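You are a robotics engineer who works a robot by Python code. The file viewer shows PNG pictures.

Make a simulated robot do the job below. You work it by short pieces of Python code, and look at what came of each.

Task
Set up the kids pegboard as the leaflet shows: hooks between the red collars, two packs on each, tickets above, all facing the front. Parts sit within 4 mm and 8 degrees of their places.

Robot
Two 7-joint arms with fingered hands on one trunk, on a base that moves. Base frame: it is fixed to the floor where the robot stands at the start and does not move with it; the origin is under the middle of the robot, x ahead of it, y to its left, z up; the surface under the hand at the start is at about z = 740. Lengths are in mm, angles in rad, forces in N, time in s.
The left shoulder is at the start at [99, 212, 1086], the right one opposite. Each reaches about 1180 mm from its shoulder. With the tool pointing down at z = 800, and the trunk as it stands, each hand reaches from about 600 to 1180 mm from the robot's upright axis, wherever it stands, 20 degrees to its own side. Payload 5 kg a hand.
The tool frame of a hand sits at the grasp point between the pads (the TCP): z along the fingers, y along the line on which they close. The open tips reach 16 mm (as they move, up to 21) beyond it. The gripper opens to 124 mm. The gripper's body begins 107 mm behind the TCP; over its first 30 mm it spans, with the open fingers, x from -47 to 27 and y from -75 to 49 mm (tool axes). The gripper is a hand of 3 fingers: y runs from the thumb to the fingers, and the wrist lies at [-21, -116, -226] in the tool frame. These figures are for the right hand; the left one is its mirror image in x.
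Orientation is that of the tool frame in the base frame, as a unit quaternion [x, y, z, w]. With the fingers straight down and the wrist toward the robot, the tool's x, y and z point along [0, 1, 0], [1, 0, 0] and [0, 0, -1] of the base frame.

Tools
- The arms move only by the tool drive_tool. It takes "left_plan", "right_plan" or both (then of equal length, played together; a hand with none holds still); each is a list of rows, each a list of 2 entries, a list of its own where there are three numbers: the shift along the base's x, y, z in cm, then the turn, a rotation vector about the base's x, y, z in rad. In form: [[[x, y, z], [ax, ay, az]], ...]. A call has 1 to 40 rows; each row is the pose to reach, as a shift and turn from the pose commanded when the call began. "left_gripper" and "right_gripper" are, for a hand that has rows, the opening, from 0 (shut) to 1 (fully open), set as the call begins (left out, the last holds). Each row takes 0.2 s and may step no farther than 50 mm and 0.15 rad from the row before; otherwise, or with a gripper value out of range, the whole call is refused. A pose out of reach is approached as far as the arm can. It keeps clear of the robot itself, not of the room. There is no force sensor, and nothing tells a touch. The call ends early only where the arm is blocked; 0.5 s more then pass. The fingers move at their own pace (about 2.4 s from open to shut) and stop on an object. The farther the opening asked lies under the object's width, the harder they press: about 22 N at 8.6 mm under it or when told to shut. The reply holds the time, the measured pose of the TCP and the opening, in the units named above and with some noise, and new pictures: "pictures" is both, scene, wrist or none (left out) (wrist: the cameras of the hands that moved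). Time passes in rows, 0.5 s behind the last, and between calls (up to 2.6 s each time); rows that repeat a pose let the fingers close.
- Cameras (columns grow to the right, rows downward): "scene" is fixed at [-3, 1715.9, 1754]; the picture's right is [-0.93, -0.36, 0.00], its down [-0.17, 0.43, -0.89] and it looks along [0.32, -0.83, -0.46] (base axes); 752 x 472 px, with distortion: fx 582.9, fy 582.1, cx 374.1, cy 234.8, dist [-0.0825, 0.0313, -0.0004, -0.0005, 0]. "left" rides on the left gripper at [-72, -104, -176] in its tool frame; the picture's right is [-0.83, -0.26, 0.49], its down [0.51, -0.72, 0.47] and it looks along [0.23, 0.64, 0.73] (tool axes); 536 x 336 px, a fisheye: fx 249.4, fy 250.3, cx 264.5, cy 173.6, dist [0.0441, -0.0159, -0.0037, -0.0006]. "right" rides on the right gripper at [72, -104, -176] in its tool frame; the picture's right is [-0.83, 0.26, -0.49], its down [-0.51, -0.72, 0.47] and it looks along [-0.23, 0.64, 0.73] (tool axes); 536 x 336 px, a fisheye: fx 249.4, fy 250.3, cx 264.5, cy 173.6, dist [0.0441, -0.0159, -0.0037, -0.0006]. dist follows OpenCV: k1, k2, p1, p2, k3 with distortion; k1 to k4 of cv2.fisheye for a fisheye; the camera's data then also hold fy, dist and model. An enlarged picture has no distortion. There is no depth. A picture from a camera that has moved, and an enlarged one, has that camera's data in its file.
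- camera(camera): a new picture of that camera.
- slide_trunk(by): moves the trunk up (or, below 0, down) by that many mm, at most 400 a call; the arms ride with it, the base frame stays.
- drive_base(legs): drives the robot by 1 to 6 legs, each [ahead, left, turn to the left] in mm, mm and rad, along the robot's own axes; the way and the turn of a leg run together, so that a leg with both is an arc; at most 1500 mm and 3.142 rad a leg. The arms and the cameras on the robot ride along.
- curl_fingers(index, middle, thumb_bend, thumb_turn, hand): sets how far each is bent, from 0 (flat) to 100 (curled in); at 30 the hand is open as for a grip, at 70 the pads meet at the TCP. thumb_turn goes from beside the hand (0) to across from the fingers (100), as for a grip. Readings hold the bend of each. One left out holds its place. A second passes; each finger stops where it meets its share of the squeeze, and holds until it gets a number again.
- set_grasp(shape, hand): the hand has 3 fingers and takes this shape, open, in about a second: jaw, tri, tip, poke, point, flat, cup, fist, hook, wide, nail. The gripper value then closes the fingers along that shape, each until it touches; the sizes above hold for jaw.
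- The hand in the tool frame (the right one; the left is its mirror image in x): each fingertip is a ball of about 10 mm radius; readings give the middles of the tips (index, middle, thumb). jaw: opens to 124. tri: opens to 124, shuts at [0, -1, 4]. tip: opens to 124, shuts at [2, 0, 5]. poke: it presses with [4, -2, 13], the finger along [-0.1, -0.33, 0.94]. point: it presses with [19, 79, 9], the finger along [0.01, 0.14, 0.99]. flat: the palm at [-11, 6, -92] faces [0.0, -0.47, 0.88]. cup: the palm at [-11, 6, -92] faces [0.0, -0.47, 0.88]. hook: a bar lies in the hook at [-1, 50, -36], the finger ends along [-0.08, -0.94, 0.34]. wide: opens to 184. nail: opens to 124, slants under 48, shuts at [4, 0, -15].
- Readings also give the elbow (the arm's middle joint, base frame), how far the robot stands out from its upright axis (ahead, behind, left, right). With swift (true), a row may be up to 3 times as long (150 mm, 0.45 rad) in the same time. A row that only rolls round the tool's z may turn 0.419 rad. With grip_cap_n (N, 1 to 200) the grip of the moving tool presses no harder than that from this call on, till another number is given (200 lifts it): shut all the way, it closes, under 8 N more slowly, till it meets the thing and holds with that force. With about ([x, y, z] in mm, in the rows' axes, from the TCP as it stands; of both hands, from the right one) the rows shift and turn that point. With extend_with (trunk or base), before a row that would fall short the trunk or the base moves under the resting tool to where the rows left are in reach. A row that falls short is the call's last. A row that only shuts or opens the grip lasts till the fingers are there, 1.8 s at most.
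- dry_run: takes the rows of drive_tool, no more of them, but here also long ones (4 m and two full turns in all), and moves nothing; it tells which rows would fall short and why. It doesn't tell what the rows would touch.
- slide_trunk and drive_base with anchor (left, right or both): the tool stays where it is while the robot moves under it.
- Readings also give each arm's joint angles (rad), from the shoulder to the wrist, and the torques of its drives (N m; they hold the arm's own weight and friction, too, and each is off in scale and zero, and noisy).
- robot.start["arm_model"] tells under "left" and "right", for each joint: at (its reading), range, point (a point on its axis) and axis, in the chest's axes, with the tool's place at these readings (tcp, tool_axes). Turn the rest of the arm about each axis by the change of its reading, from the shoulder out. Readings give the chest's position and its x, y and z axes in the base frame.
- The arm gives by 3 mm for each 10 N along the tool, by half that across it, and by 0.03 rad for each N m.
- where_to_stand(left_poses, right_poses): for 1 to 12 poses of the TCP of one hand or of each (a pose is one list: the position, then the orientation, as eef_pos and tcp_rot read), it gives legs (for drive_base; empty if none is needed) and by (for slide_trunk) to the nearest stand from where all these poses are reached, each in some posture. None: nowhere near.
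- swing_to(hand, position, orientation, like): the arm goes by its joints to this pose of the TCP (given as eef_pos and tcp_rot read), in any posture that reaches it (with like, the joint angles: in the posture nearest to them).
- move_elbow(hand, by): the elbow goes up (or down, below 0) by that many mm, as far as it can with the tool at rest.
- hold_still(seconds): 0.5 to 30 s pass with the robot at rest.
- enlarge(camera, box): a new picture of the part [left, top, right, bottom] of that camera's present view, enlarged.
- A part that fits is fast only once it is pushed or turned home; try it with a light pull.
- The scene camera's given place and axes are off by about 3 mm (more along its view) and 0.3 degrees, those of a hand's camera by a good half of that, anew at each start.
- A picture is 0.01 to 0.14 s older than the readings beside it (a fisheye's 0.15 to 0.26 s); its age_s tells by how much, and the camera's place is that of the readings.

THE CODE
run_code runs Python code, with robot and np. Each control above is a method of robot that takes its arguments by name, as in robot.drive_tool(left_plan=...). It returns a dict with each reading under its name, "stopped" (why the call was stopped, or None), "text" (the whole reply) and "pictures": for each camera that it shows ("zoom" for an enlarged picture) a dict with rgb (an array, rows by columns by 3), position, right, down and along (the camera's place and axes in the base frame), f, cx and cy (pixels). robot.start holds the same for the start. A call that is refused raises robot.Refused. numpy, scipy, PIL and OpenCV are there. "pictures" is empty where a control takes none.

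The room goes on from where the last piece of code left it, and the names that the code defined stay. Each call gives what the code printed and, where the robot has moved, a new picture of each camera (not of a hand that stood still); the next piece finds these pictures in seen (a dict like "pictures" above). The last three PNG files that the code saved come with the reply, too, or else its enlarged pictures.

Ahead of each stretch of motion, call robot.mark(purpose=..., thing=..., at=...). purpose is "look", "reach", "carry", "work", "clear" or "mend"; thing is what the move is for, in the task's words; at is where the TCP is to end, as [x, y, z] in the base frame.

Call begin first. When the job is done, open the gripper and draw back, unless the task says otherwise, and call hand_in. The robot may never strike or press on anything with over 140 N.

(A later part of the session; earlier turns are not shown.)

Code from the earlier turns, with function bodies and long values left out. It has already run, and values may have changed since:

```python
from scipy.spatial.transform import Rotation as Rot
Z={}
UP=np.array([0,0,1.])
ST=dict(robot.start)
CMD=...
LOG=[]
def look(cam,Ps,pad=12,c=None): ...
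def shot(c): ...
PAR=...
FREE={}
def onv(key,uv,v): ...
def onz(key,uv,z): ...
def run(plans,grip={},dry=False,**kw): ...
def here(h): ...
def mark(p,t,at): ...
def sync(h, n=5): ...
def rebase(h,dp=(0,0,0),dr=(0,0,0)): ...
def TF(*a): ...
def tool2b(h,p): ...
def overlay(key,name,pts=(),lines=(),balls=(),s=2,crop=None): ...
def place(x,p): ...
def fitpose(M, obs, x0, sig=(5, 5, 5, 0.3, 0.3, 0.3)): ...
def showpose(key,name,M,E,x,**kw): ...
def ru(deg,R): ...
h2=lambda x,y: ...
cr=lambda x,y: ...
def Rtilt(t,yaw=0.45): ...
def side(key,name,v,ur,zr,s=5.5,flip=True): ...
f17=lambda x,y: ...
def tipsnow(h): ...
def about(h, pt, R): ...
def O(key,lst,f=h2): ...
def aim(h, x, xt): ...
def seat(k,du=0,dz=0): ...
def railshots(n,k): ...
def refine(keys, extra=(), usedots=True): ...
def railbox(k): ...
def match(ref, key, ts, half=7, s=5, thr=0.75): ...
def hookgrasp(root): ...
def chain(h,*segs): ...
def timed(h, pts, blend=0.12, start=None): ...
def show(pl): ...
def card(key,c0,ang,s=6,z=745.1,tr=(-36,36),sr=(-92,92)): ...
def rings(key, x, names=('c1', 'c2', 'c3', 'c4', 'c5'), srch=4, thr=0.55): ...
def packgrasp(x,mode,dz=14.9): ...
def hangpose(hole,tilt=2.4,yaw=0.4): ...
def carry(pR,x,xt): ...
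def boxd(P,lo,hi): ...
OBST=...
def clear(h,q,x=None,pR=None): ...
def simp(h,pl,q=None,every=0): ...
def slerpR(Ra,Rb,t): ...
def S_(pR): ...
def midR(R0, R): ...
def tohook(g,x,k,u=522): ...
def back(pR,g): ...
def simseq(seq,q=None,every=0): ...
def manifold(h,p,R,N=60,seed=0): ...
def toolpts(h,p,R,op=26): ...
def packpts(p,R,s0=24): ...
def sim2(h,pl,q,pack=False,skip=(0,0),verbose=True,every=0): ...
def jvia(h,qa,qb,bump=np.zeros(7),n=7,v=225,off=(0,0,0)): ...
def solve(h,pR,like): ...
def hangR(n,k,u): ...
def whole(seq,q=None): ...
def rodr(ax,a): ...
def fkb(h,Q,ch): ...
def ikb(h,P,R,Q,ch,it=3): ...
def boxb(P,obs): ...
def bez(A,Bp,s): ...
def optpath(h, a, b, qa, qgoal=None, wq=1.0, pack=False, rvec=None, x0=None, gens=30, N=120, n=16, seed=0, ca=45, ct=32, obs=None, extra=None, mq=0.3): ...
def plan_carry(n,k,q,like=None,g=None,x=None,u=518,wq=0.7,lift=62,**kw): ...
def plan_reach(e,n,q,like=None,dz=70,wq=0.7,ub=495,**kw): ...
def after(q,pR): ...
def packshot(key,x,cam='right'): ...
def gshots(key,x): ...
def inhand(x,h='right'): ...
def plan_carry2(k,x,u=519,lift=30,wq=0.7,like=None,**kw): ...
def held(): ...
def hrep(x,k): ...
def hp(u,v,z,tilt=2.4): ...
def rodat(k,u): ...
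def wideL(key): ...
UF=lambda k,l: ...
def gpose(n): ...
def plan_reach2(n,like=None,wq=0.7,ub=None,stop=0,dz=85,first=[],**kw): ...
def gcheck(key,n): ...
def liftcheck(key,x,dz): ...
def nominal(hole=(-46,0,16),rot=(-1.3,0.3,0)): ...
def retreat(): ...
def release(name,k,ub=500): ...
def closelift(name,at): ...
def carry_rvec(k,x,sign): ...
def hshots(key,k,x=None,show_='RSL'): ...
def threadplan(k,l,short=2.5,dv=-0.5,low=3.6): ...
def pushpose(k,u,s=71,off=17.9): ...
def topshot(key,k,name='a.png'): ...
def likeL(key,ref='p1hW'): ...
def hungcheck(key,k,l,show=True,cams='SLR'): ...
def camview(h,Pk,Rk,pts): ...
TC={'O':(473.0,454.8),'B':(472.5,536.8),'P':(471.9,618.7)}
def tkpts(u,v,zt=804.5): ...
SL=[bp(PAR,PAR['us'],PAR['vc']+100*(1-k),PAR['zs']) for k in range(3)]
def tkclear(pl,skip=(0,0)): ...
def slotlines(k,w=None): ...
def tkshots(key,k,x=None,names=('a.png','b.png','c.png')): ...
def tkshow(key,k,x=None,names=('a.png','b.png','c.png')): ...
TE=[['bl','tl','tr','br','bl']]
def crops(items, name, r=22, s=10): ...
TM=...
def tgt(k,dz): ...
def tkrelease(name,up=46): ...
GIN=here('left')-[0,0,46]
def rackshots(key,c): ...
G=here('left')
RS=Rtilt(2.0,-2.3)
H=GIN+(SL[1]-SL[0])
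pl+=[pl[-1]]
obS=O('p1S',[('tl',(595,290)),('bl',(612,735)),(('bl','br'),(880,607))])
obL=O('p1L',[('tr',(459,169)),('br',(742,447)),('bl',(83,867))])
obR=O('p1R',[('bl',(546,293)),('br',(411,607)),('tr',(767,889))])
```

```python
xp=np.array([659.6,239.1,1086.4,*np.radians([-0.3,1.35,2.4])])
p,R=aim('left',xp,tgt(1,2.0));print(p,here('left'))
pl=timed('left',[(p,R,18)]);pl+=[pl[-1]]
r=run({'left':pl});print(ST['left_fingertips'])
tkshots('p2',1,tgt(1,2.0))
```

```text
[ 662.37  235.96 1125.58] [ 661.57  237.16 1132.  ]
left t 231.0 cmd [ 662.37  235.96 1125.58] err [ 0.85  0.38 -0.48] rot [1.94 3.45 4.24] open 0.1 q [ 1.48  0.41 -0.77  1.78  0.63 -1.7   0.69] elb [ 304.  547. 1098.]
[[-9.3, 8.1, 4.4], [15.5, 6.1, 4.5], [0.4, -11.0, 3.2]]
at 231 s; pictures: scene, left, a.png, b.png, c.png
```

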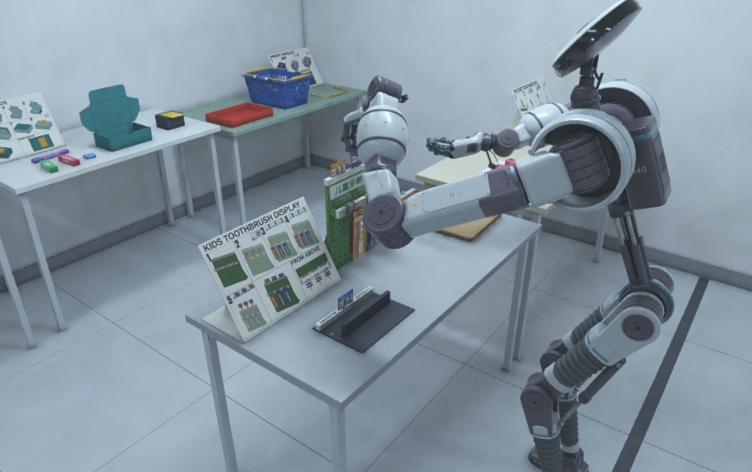

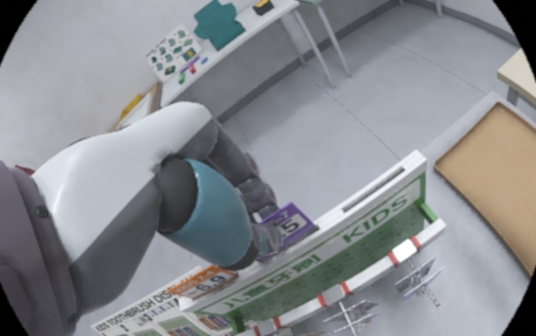

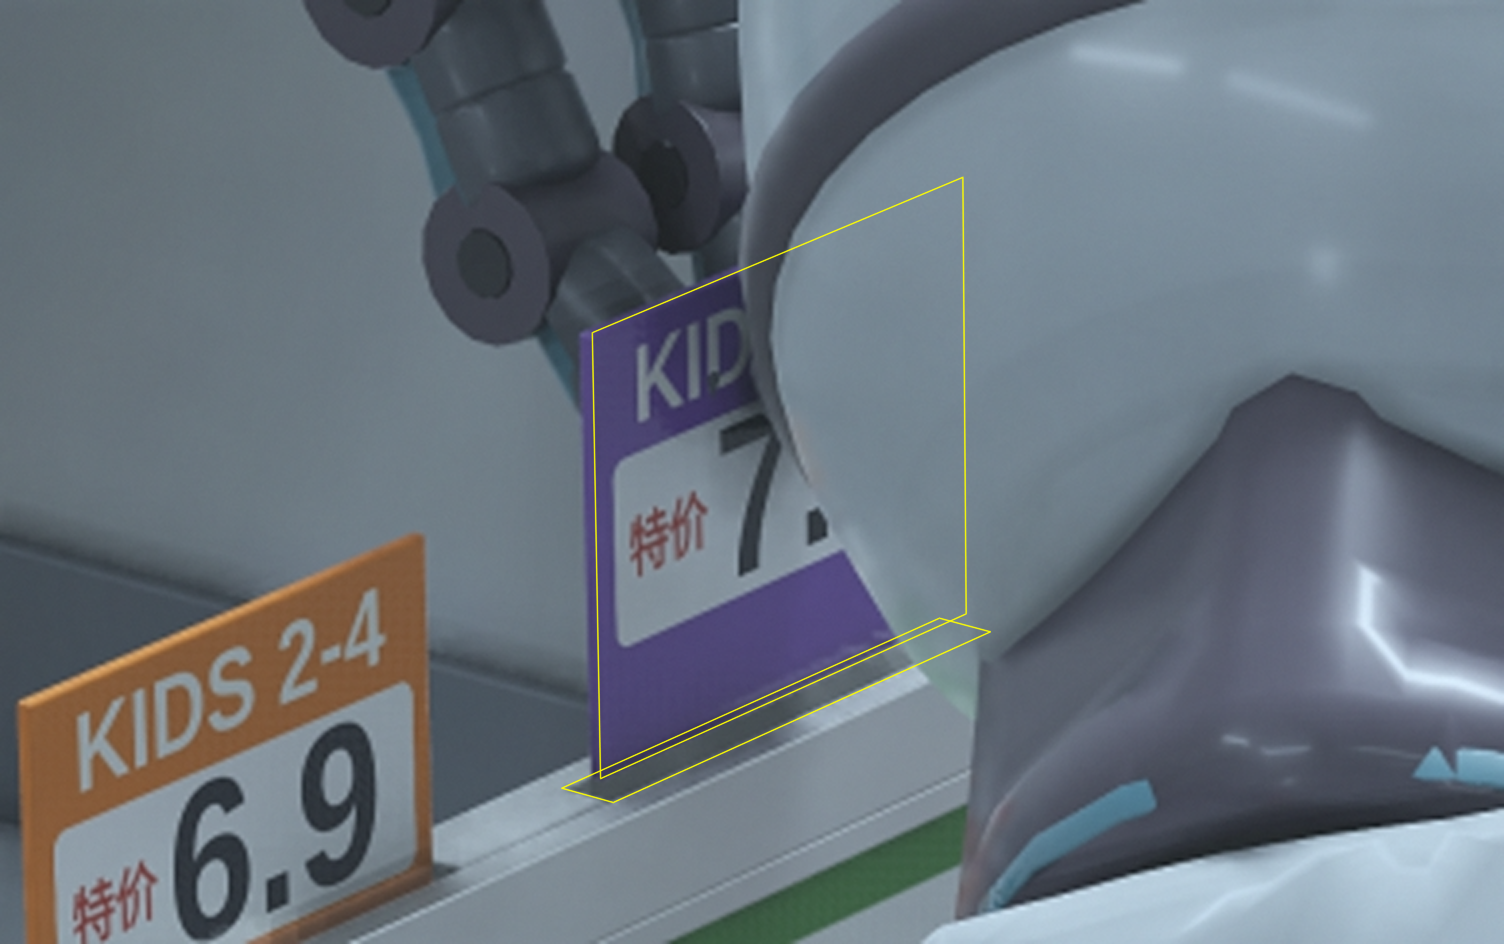

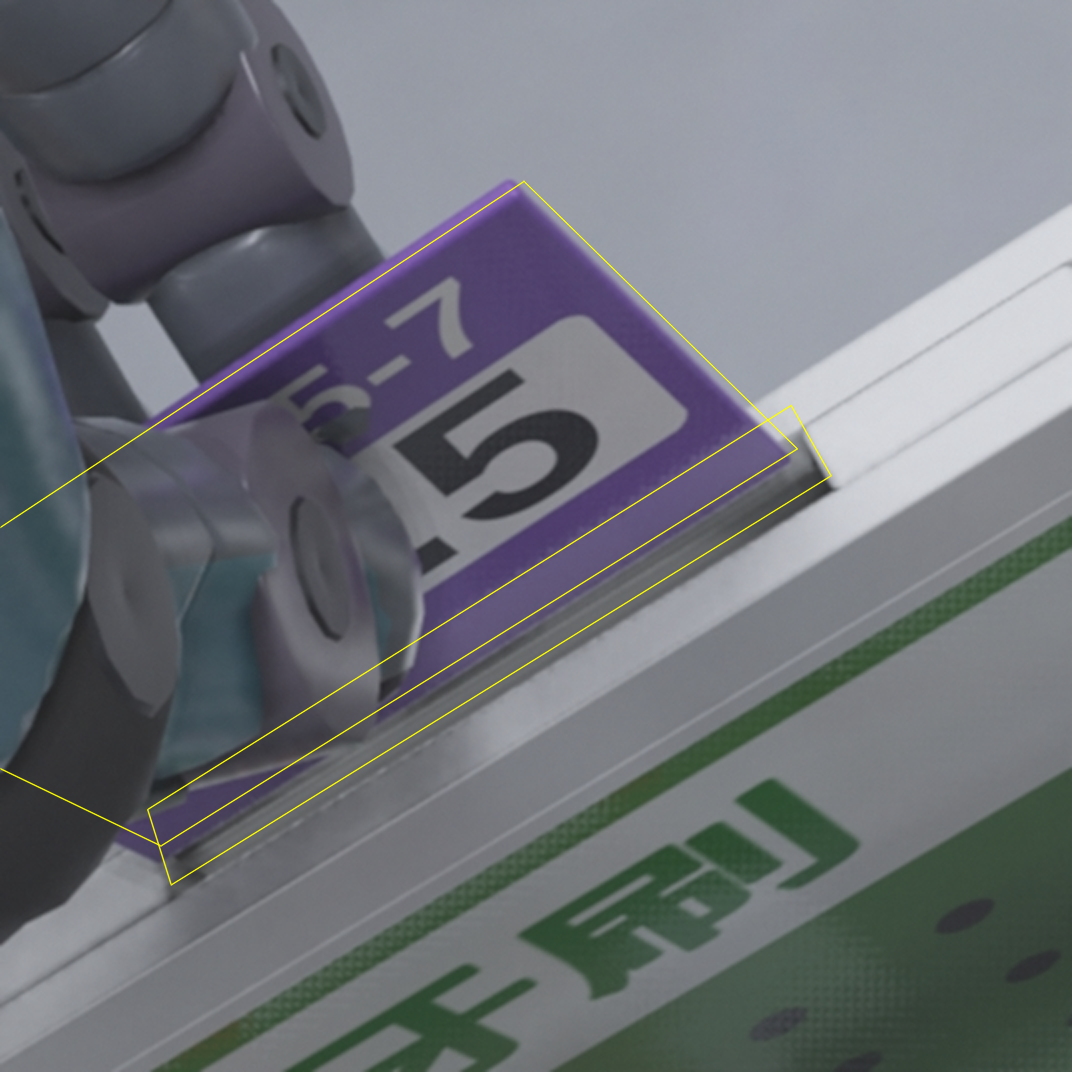

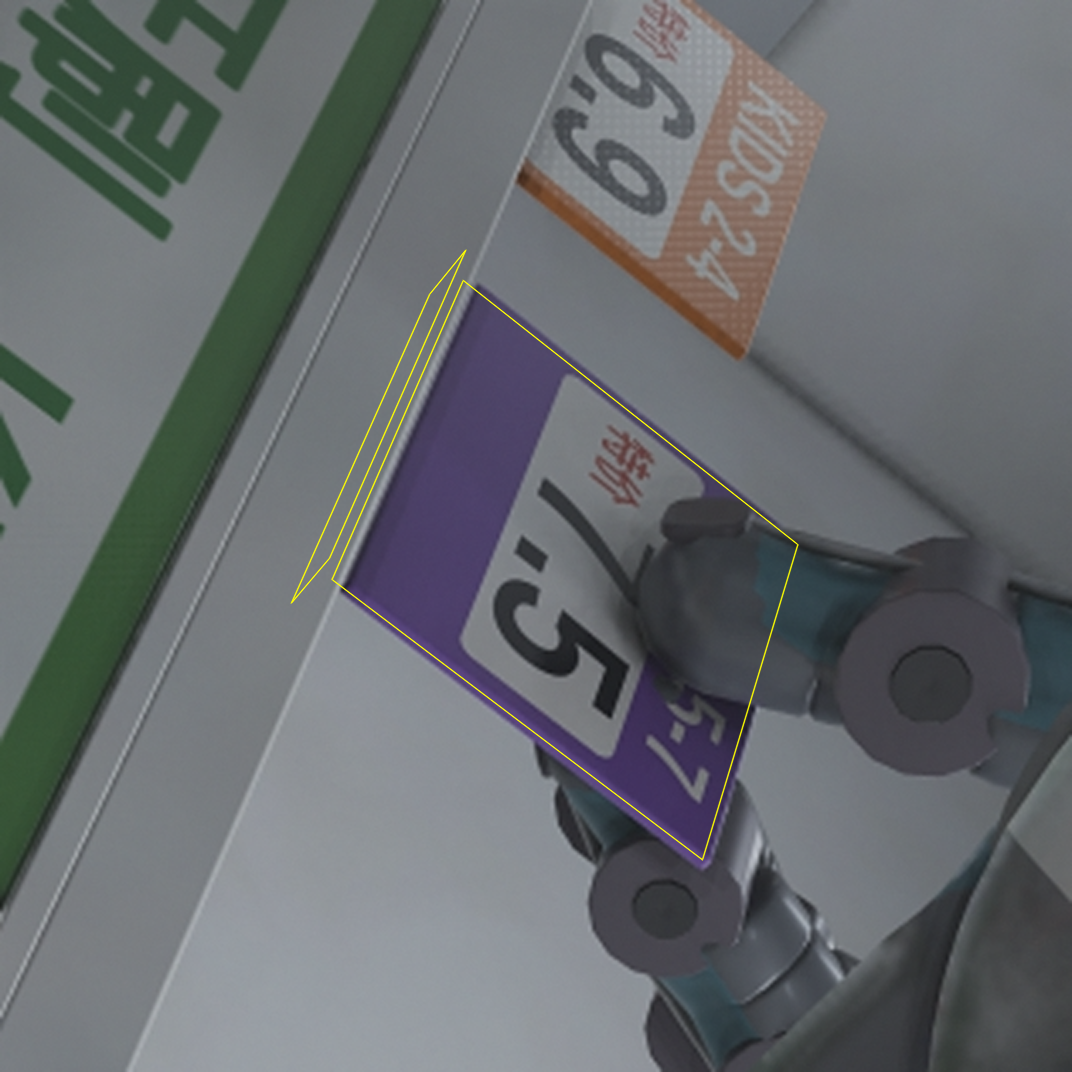

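```python
crops([('p2L',(802,428)),('p2L',(836,489)),('p2L',(176,893)),('p2L',(521,195)),('p2L',(793,459)),('p2L',(163,862)),('p2S',(591,336)),('p2S',(600,780))],'a.png',r=18)
refine('p2L',[('p2L',('f','s1'+n),h2(*uv)) for n,uv in [('rb',(801,429)),('rf',(835,489)),('lf',(175,894))]],usedots=False)
x2=fitpose(TM,O('p2S',[('tl',(592,336)),('bl',(601,780))])+O('p2L',[('tr',(521,196)),('br',(793,459)),('bl',(163,862))]),[661,238,1080,0,0,0]);print(x2[:3]-tgt(1,2)[:3])
```

```text
['p2L'] 3 corr [-1.33  0.74  0.36] [-0.34 -0.99  0.13] rms 0.36 [0.57 0.07 0.23]
pos [ 661.88  238.55 1080.  ] rot deg [-0.23 -0.35  1.19] sd [0.43 0.38 0.5 ] [0.52 0.61 0.55] res [0.1  0.2  0.06 0.19 0.2 ]
[0.33 0.36 0.05]
at 231 s; pictures: a.png
```

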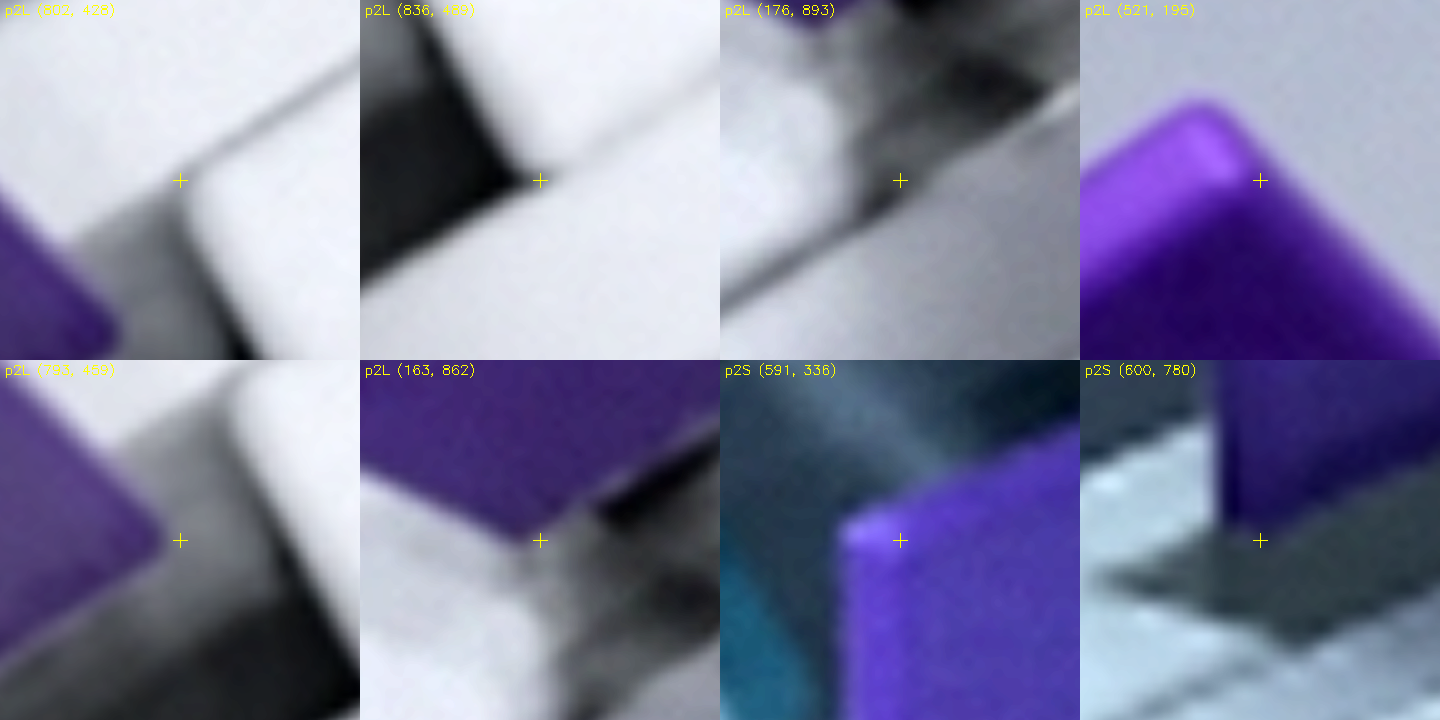

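```python
G=here('left');R=Rot.from_rotvec(UP*np.radians(-0.6)).as_matrix()@CMD['left'][1]
pl=timed('left',[(G+[-0.4,-0.6,-2.0],R,12),(G+[-0.4,-0.6,-18.6],R,22)]);pl+=[pl[-1]]
r=run({'left':pl});print(ST['left_fingertips'],ST['left_joint torques'],LOG[-2]['left_joint torques'])
tkshots('p3',1,tgt(1,-14))
```

```text
left t 232.7 cmd [ 661.97  235.36 1106.98] err [ 0.13 -0.18  1.52] rot [ 3.   -2.21 -1.33] open 0.1 q [ 1.46  0.42 -0.78  1.79  0.63 -1.66  0.69] elb [ 295.  554. 1091.]
[[-9.3, 8.1, 4.4], [15.5, 6.1, 4.5], [0.4, -11.0, 3.2]] [41.95, 2.08, 12.99, 4.1, -0.23, 0.81, 0.08] [45.49, 0.54, 14.86, 4.99, -0.65, 1.32, 0.15]
at 233 s; pictures: scene, left, a.png, b.png, c.png
```

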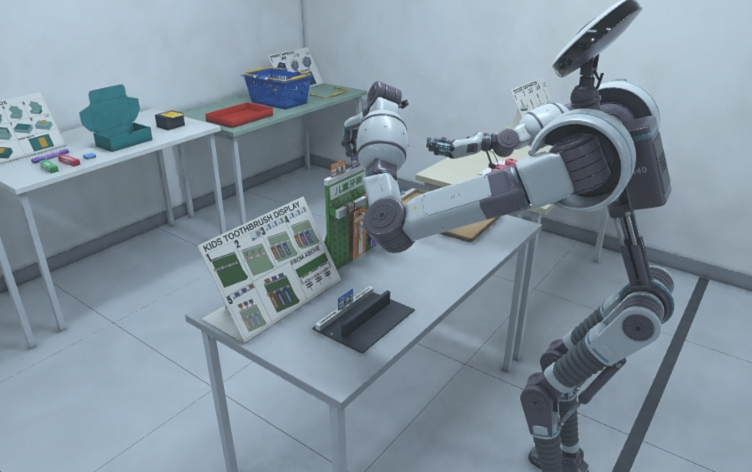

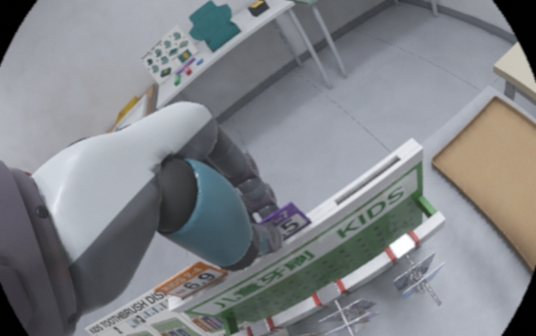

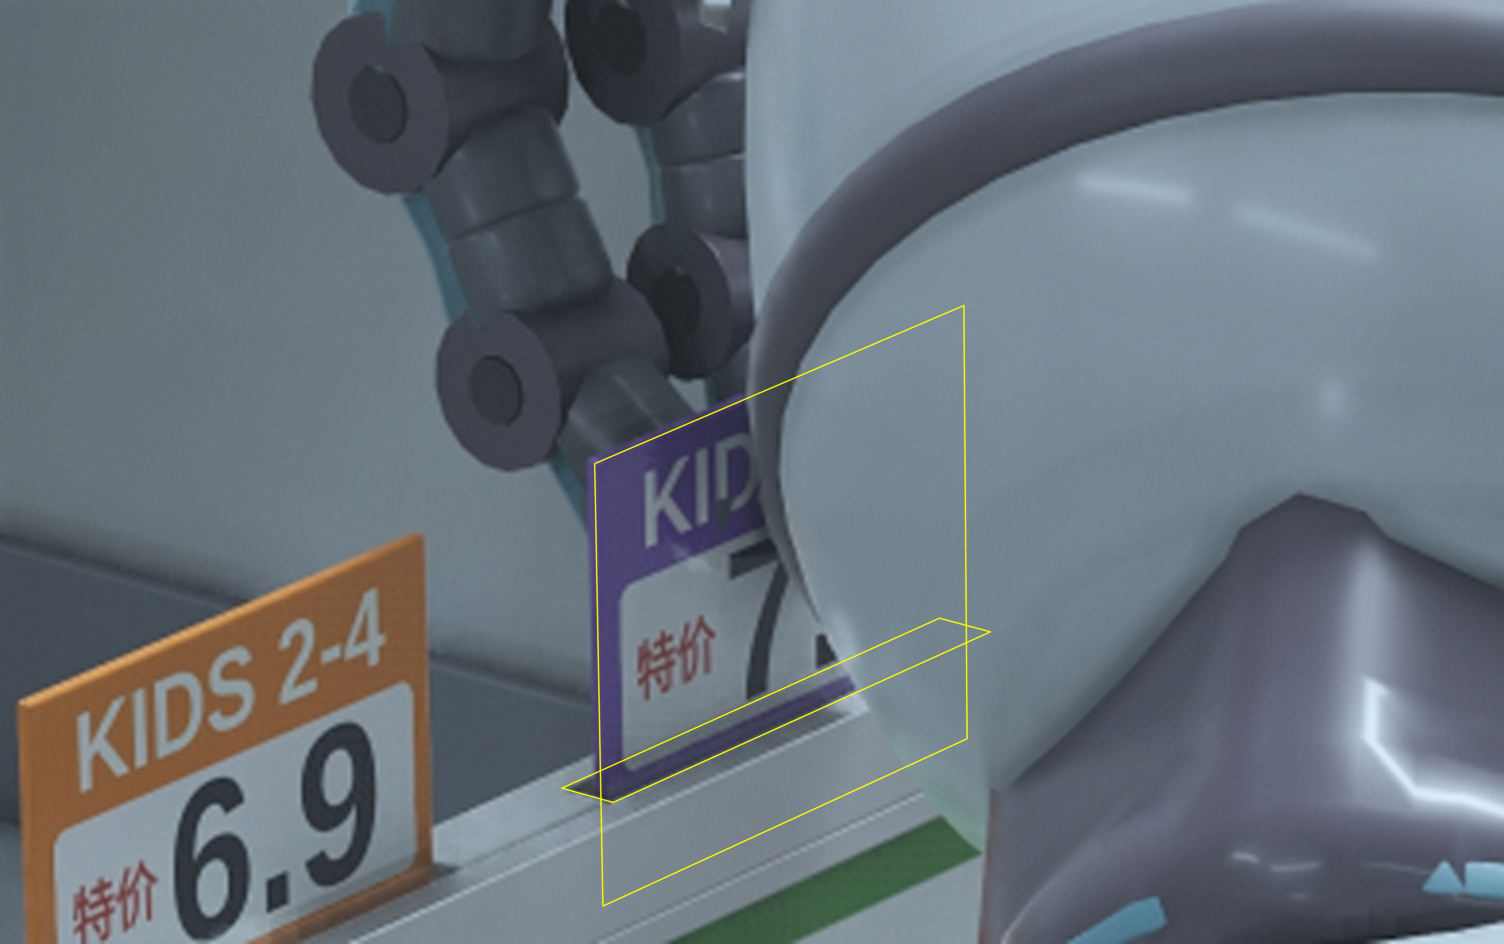

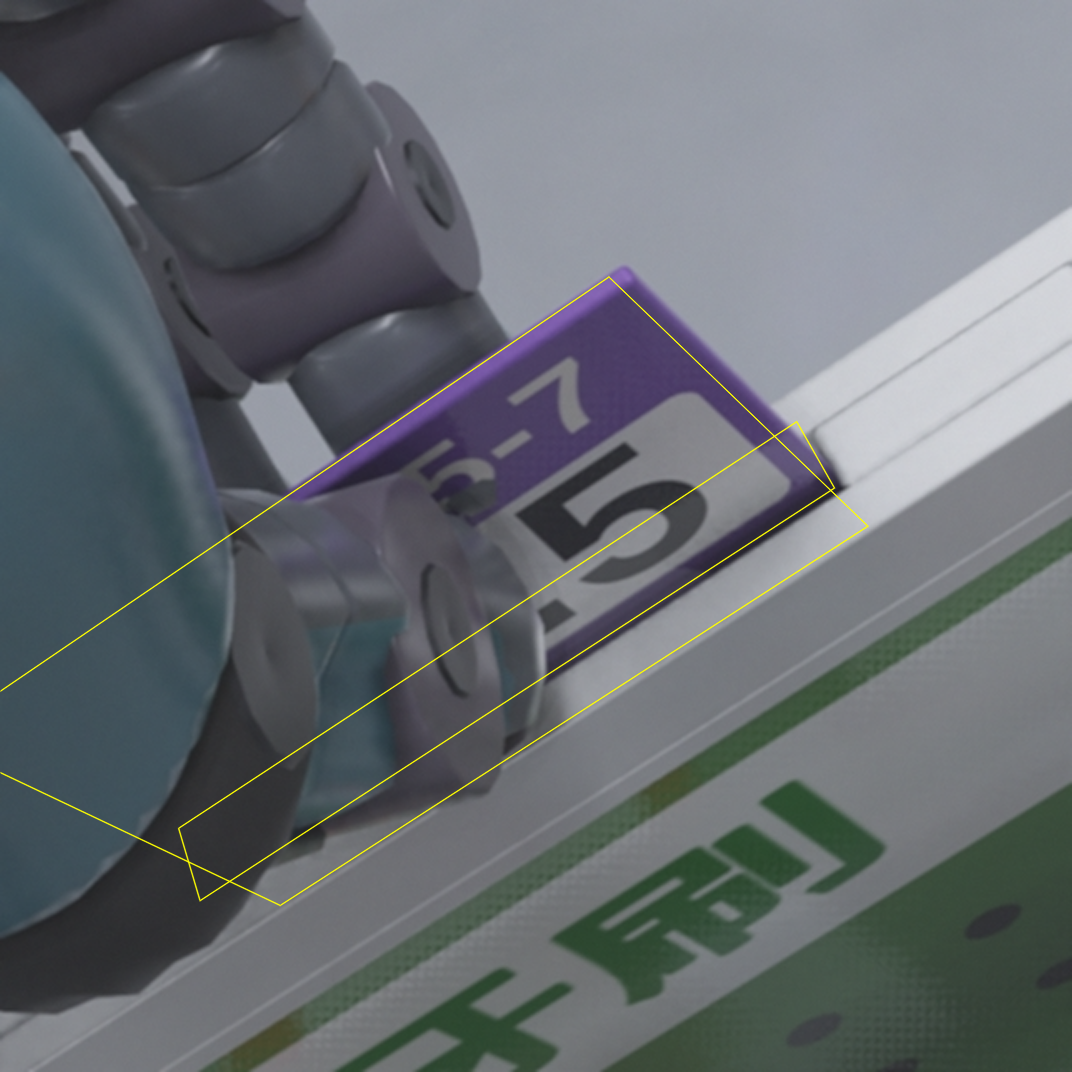

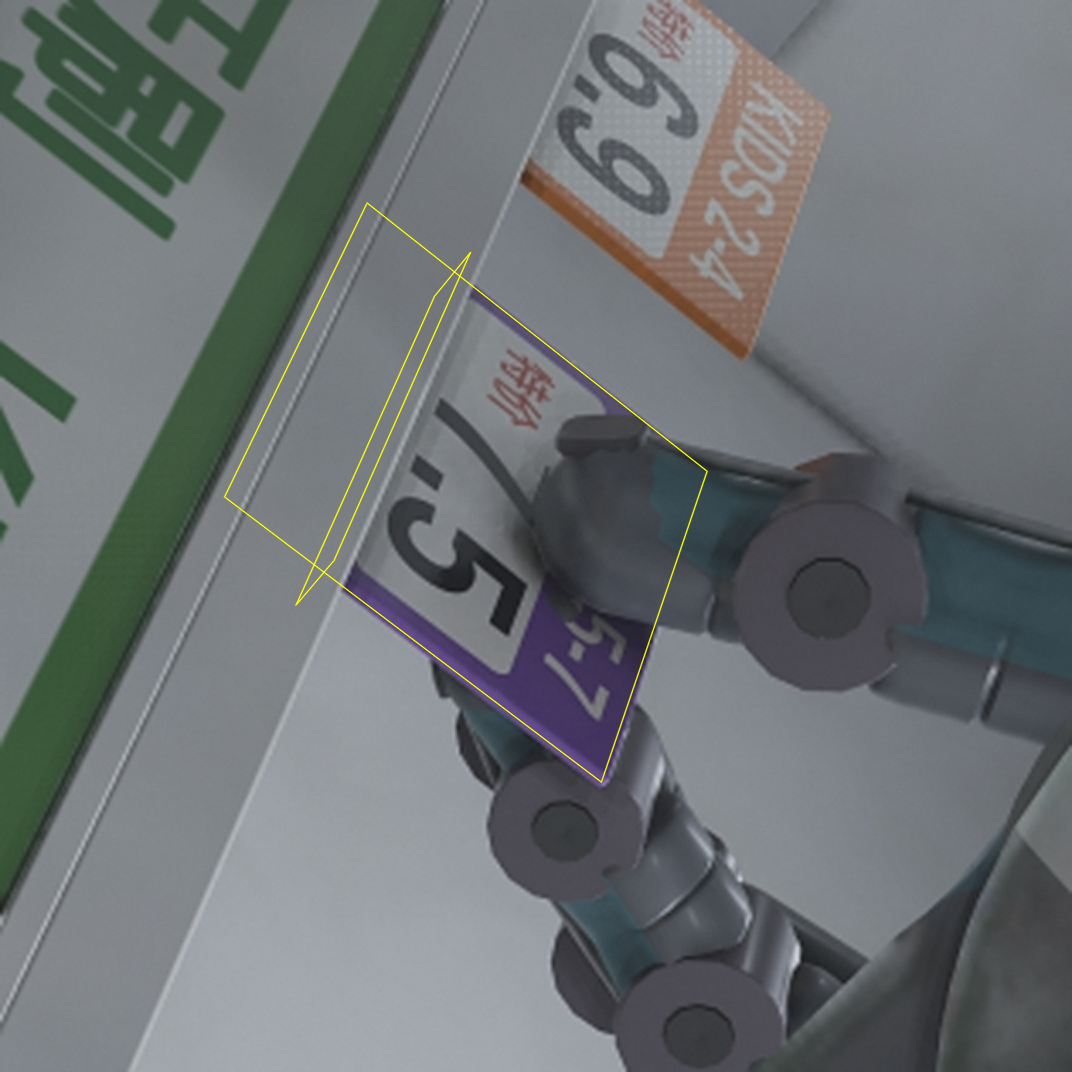

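```python
GIN1=here('left');RIN1=CMD['left'][1]
r=tkrelease('purple ticket')
assert ST['left_opening']>25
OBST['tk1']=([658,202,1078],[665,274,1120])
RG=Rtilt(1.8,-1.8)
G=np.array([TC['B'][0]+0.5,TC['B'][1]-0.5,796.3]);H0=here('left')
pl=timed('left',[(H0+[-60,25,4],None,200),((520,420,1030),RG,220),((480,525,895),RG,220),(G+[0,0,45],RG,180),(G,RG,75)])
q,inf=sim2('left',pl,np.array(ST['left_joint angles']),skip=(0,5));show(pl)
assert inf['tool']>18 and inf['m']>0.1
mark('reach','blue ticket',G)
r=run({'left':pl})
print(tipsnow('left'))
rackshots('b0','B')
Z['p4S']=look('scene',[SL[0]+[0,50,-20],SL[0]+[0,50,50],SL[2]+[0,-50,-20],SL[2]+[0,-50,50]],2)
overlay('p4S','c.png',lines=[[place(tgt(k,-14),TM[a]) for a in TE[0]] for k in(0,1)])
```

```text
left t 235.6 cmd [ 661.97  235.36 1152.98] err [-0.82  1.31 -0.58] rot [ 2.74  0.65 -2.47] open 32.8 q [ 1.52  0.4  -0.76  1.78  0.67 -1.72  0.68] elb [ 309.  547. 1113.]
n 17 err 0.0 margin 0.23 dq 0.11 | arm 70 hand-tickets r16 | tool 24 fing-tk1 r0 q [ 0.59  1.04 -0.5   2.    0.62 -0.98  0.61] elb [ -45.  759. 1041.]
17 rows [(644, 243, 1154), (613, 259, 1152), (590, 285, 1137), (573, 317, 1112), (557, 348, 1087), (540, 380, 1062), (525, 411, 1035), (513, 440, 1004), (502, 466, 971), (492, 492, 937), (483, 516, 903), (477, 530, 869), (474, 535, 841), (473, 536, 823), (473, 536, 809), (473, 536, 799), (473, 536, 796)]
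left t 239.3 cmd [473.  536.3 796.3] err [ 0.32 -0.42  0.3 ] rot [-2.8  -6.16  0.45] open 32.8 q [ 0.6   1.06 -0.51  2.    0.62 -0.97  0.62] elb [ -45.  761. 1045.]
[[497.93 526.21 791.76]
 [498.42 552.2  792.28]
 [446.37 537.01 792.78]]
at 239 s; pictures: scene, left, a.png, b.png, c.png
```

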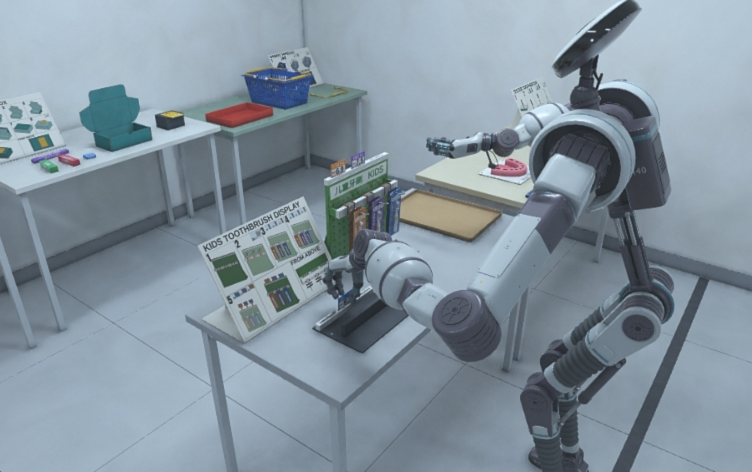

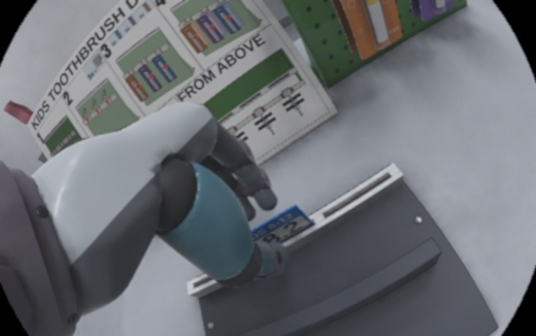

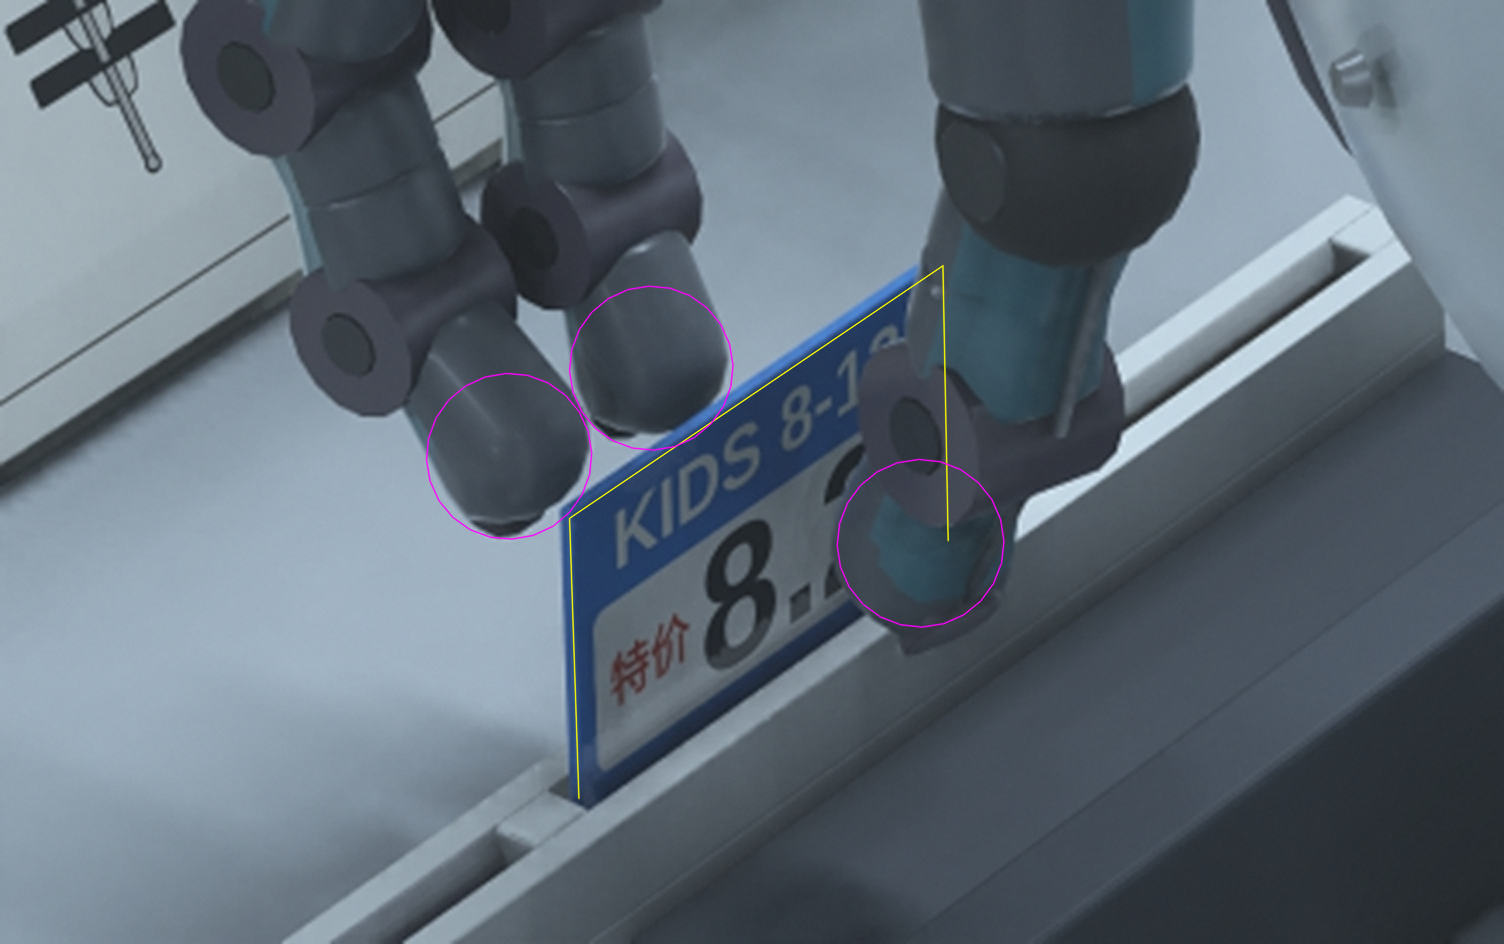

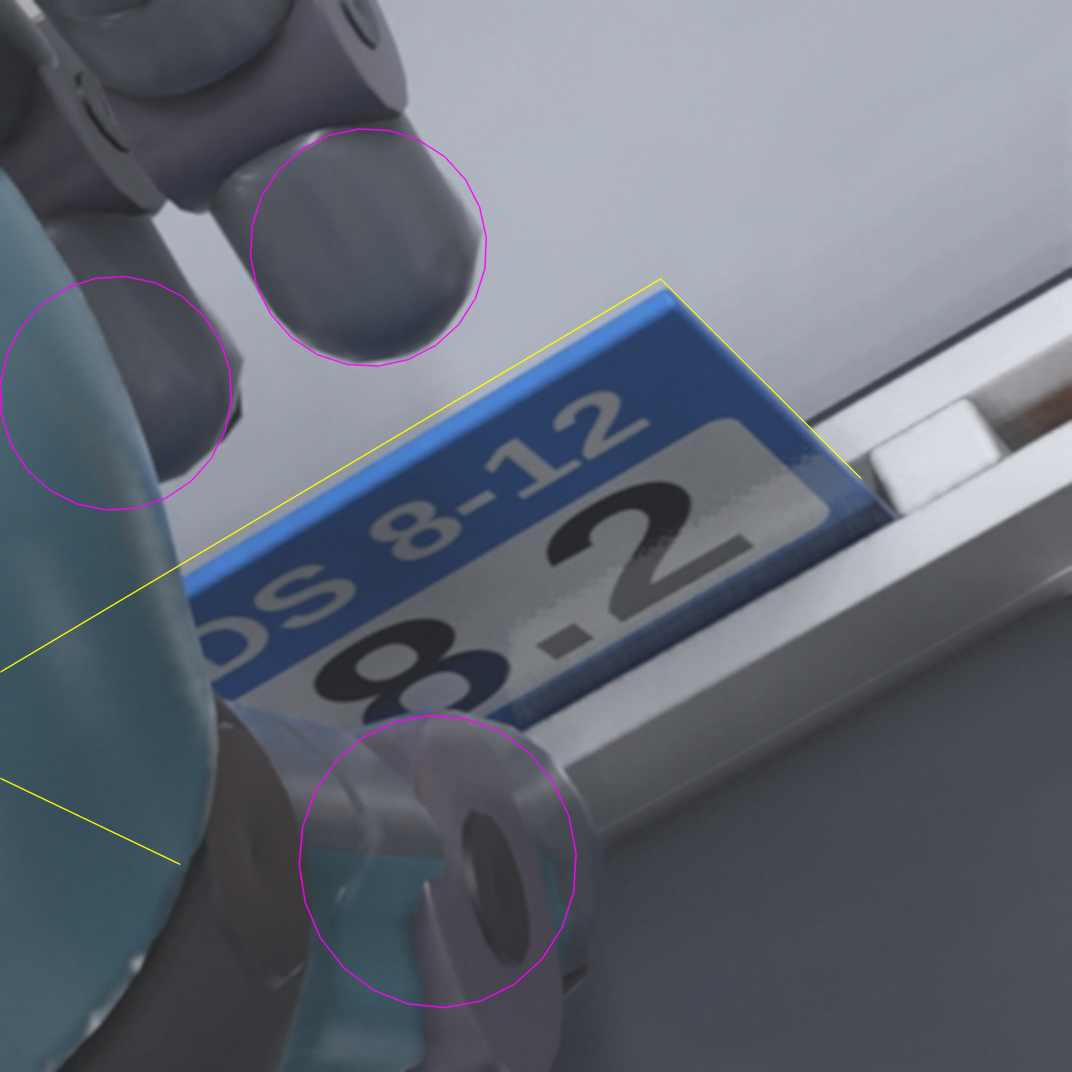

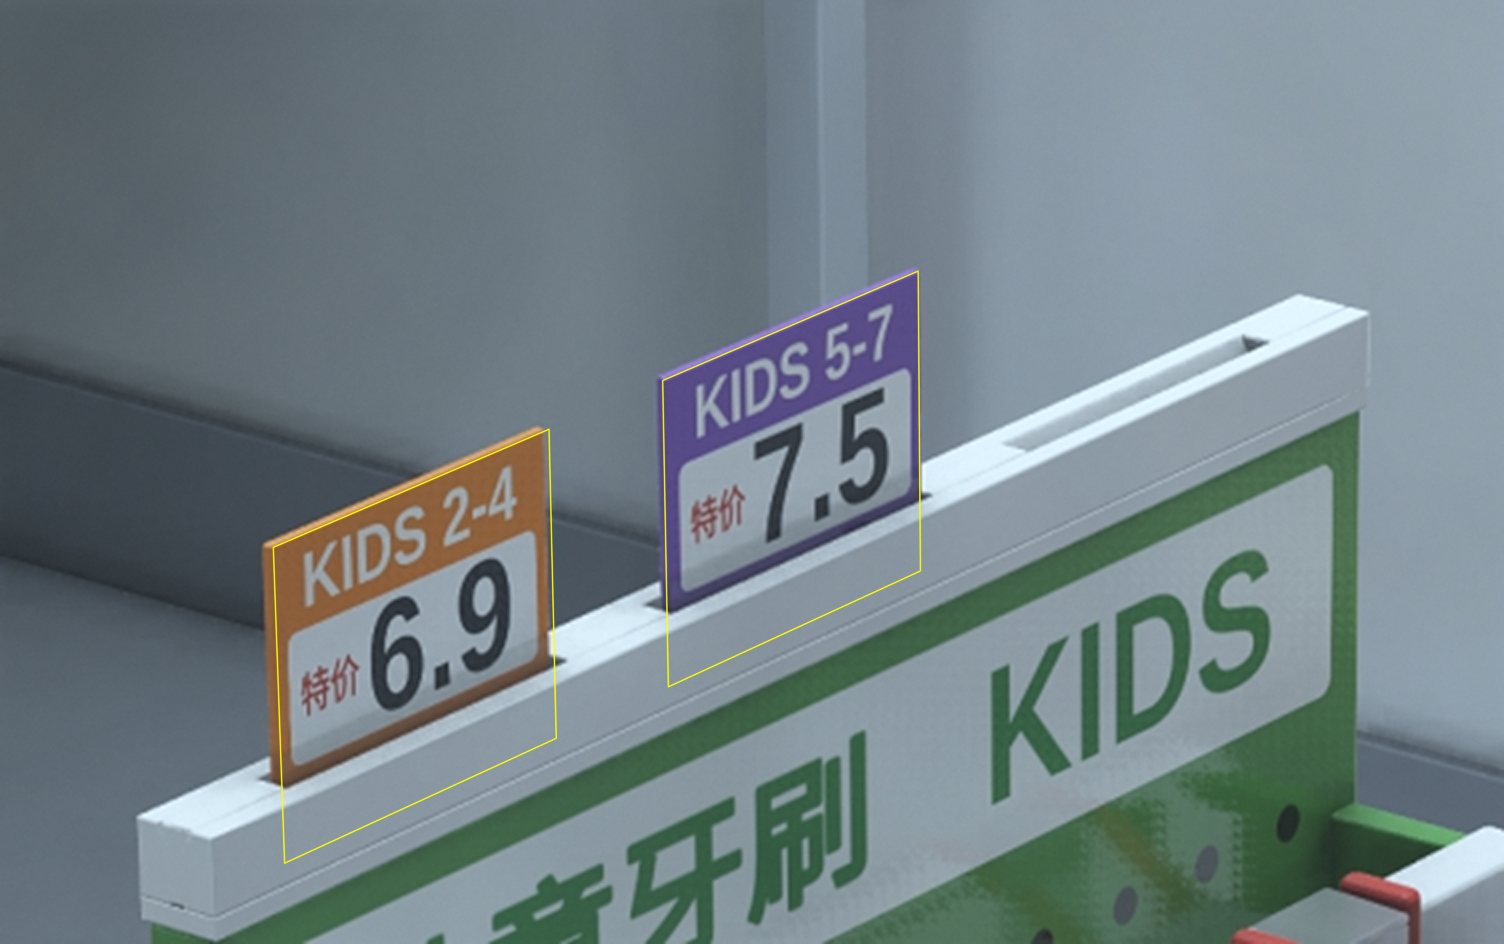

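```python
r=run({'left':[CMD['left']]*2},{'left':0},grip_cap_n=12)
print(ST['left_fingertips'])
G=here('left');RS=Rtilt(2.6,-4.0)
H=GIN1+(SL[2]-SL[1])+[-0.5,0.4,0];H[2]=1131.;print(H)
pl=timed('left',[(G+[0,0,22],None,45),(G+[0,0,60],None,140),((492,420,1020),RS,220),((570,190,1140),RS,220),(H+[-22,6,18],RS,200),(H+[-2,0,10],RS,110),(H,RS,50)])
pl+=[pl[-1]]
q,inf=sim2('left',pl,np.array(ST['left_joint angles']),skip=(4,0));tkclear(pl,(4,4));show(pl)
assert ST['left_opening']<4 and inf['m']>0.08 and inf['tool']>20
mark('carry','blue ticket',(H[0],H[1],1108))
r=run({'left':pl})
print(ST['left_fingertips'])
tkshots('b1',2)
```

```text
left t 241.7 cmd [473.  536.3 796.3] err [ 0.33 -0.1   0.6 ] rot [-2.8  -6.16  0.45] open 0.0 q [ 0.6   1.06 -0.51  2.    0.62 -0.97  0.62] elb [ -45.  761. 1045.]
[[-9.3, 6.7, 4.5], [15.1, 6.4, 5.2], [-0.7, -11.3, 3.0]]
[ 662.18  135.77 1131.  ]
n 22 err 0.0 margin 0.15 dq 0.10 | arm 74 hand-tickets r0 | tool 33 fing-tk1 r16 q [ 1.54  0.25 -0.85  1.72  0.58 -1.74  0.78] elb [ 338.  478. 1108.]
ticket clear 18 board r17
22 rows [(473, 536, 801), (473, 536, 809), (473, 536, 821), (473, 535, 843), (475, 522, 874), (479, 499, 908), (483, 474, 943), (487, 450, 978), (493, 423, 1011), (502, 390, 1035), (514, 354, 1054), (527, 318, 1073), (539, 281, 1092), (551, 245, 1111), (565, 209, 1129), (588, 180, 1141), (618, 158, 1146), (644, 142, 1145), (658, 137, 1138), (662, 136, 1132), (662, 136, 1131), (662, 136, 1131)]
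left t 246.3 cmd [ 662.18  135.77 1131.  ] err [ 0.87 -0.01  1.1 ] rot [-1.59 -2.18 -3.92] open 0.0 q [ 1.57  0.28 -0.9   1.72  0.62 -1.71  0.82] elb [ 337.  490. 1123.]
[[-9.3, 8.3, 4.3], [15.1, 6.4, 5.2], [-1.3, -10.2, 3.2]]
at 246 s; pictures: scene, left, a.png, b.png, c.png
```

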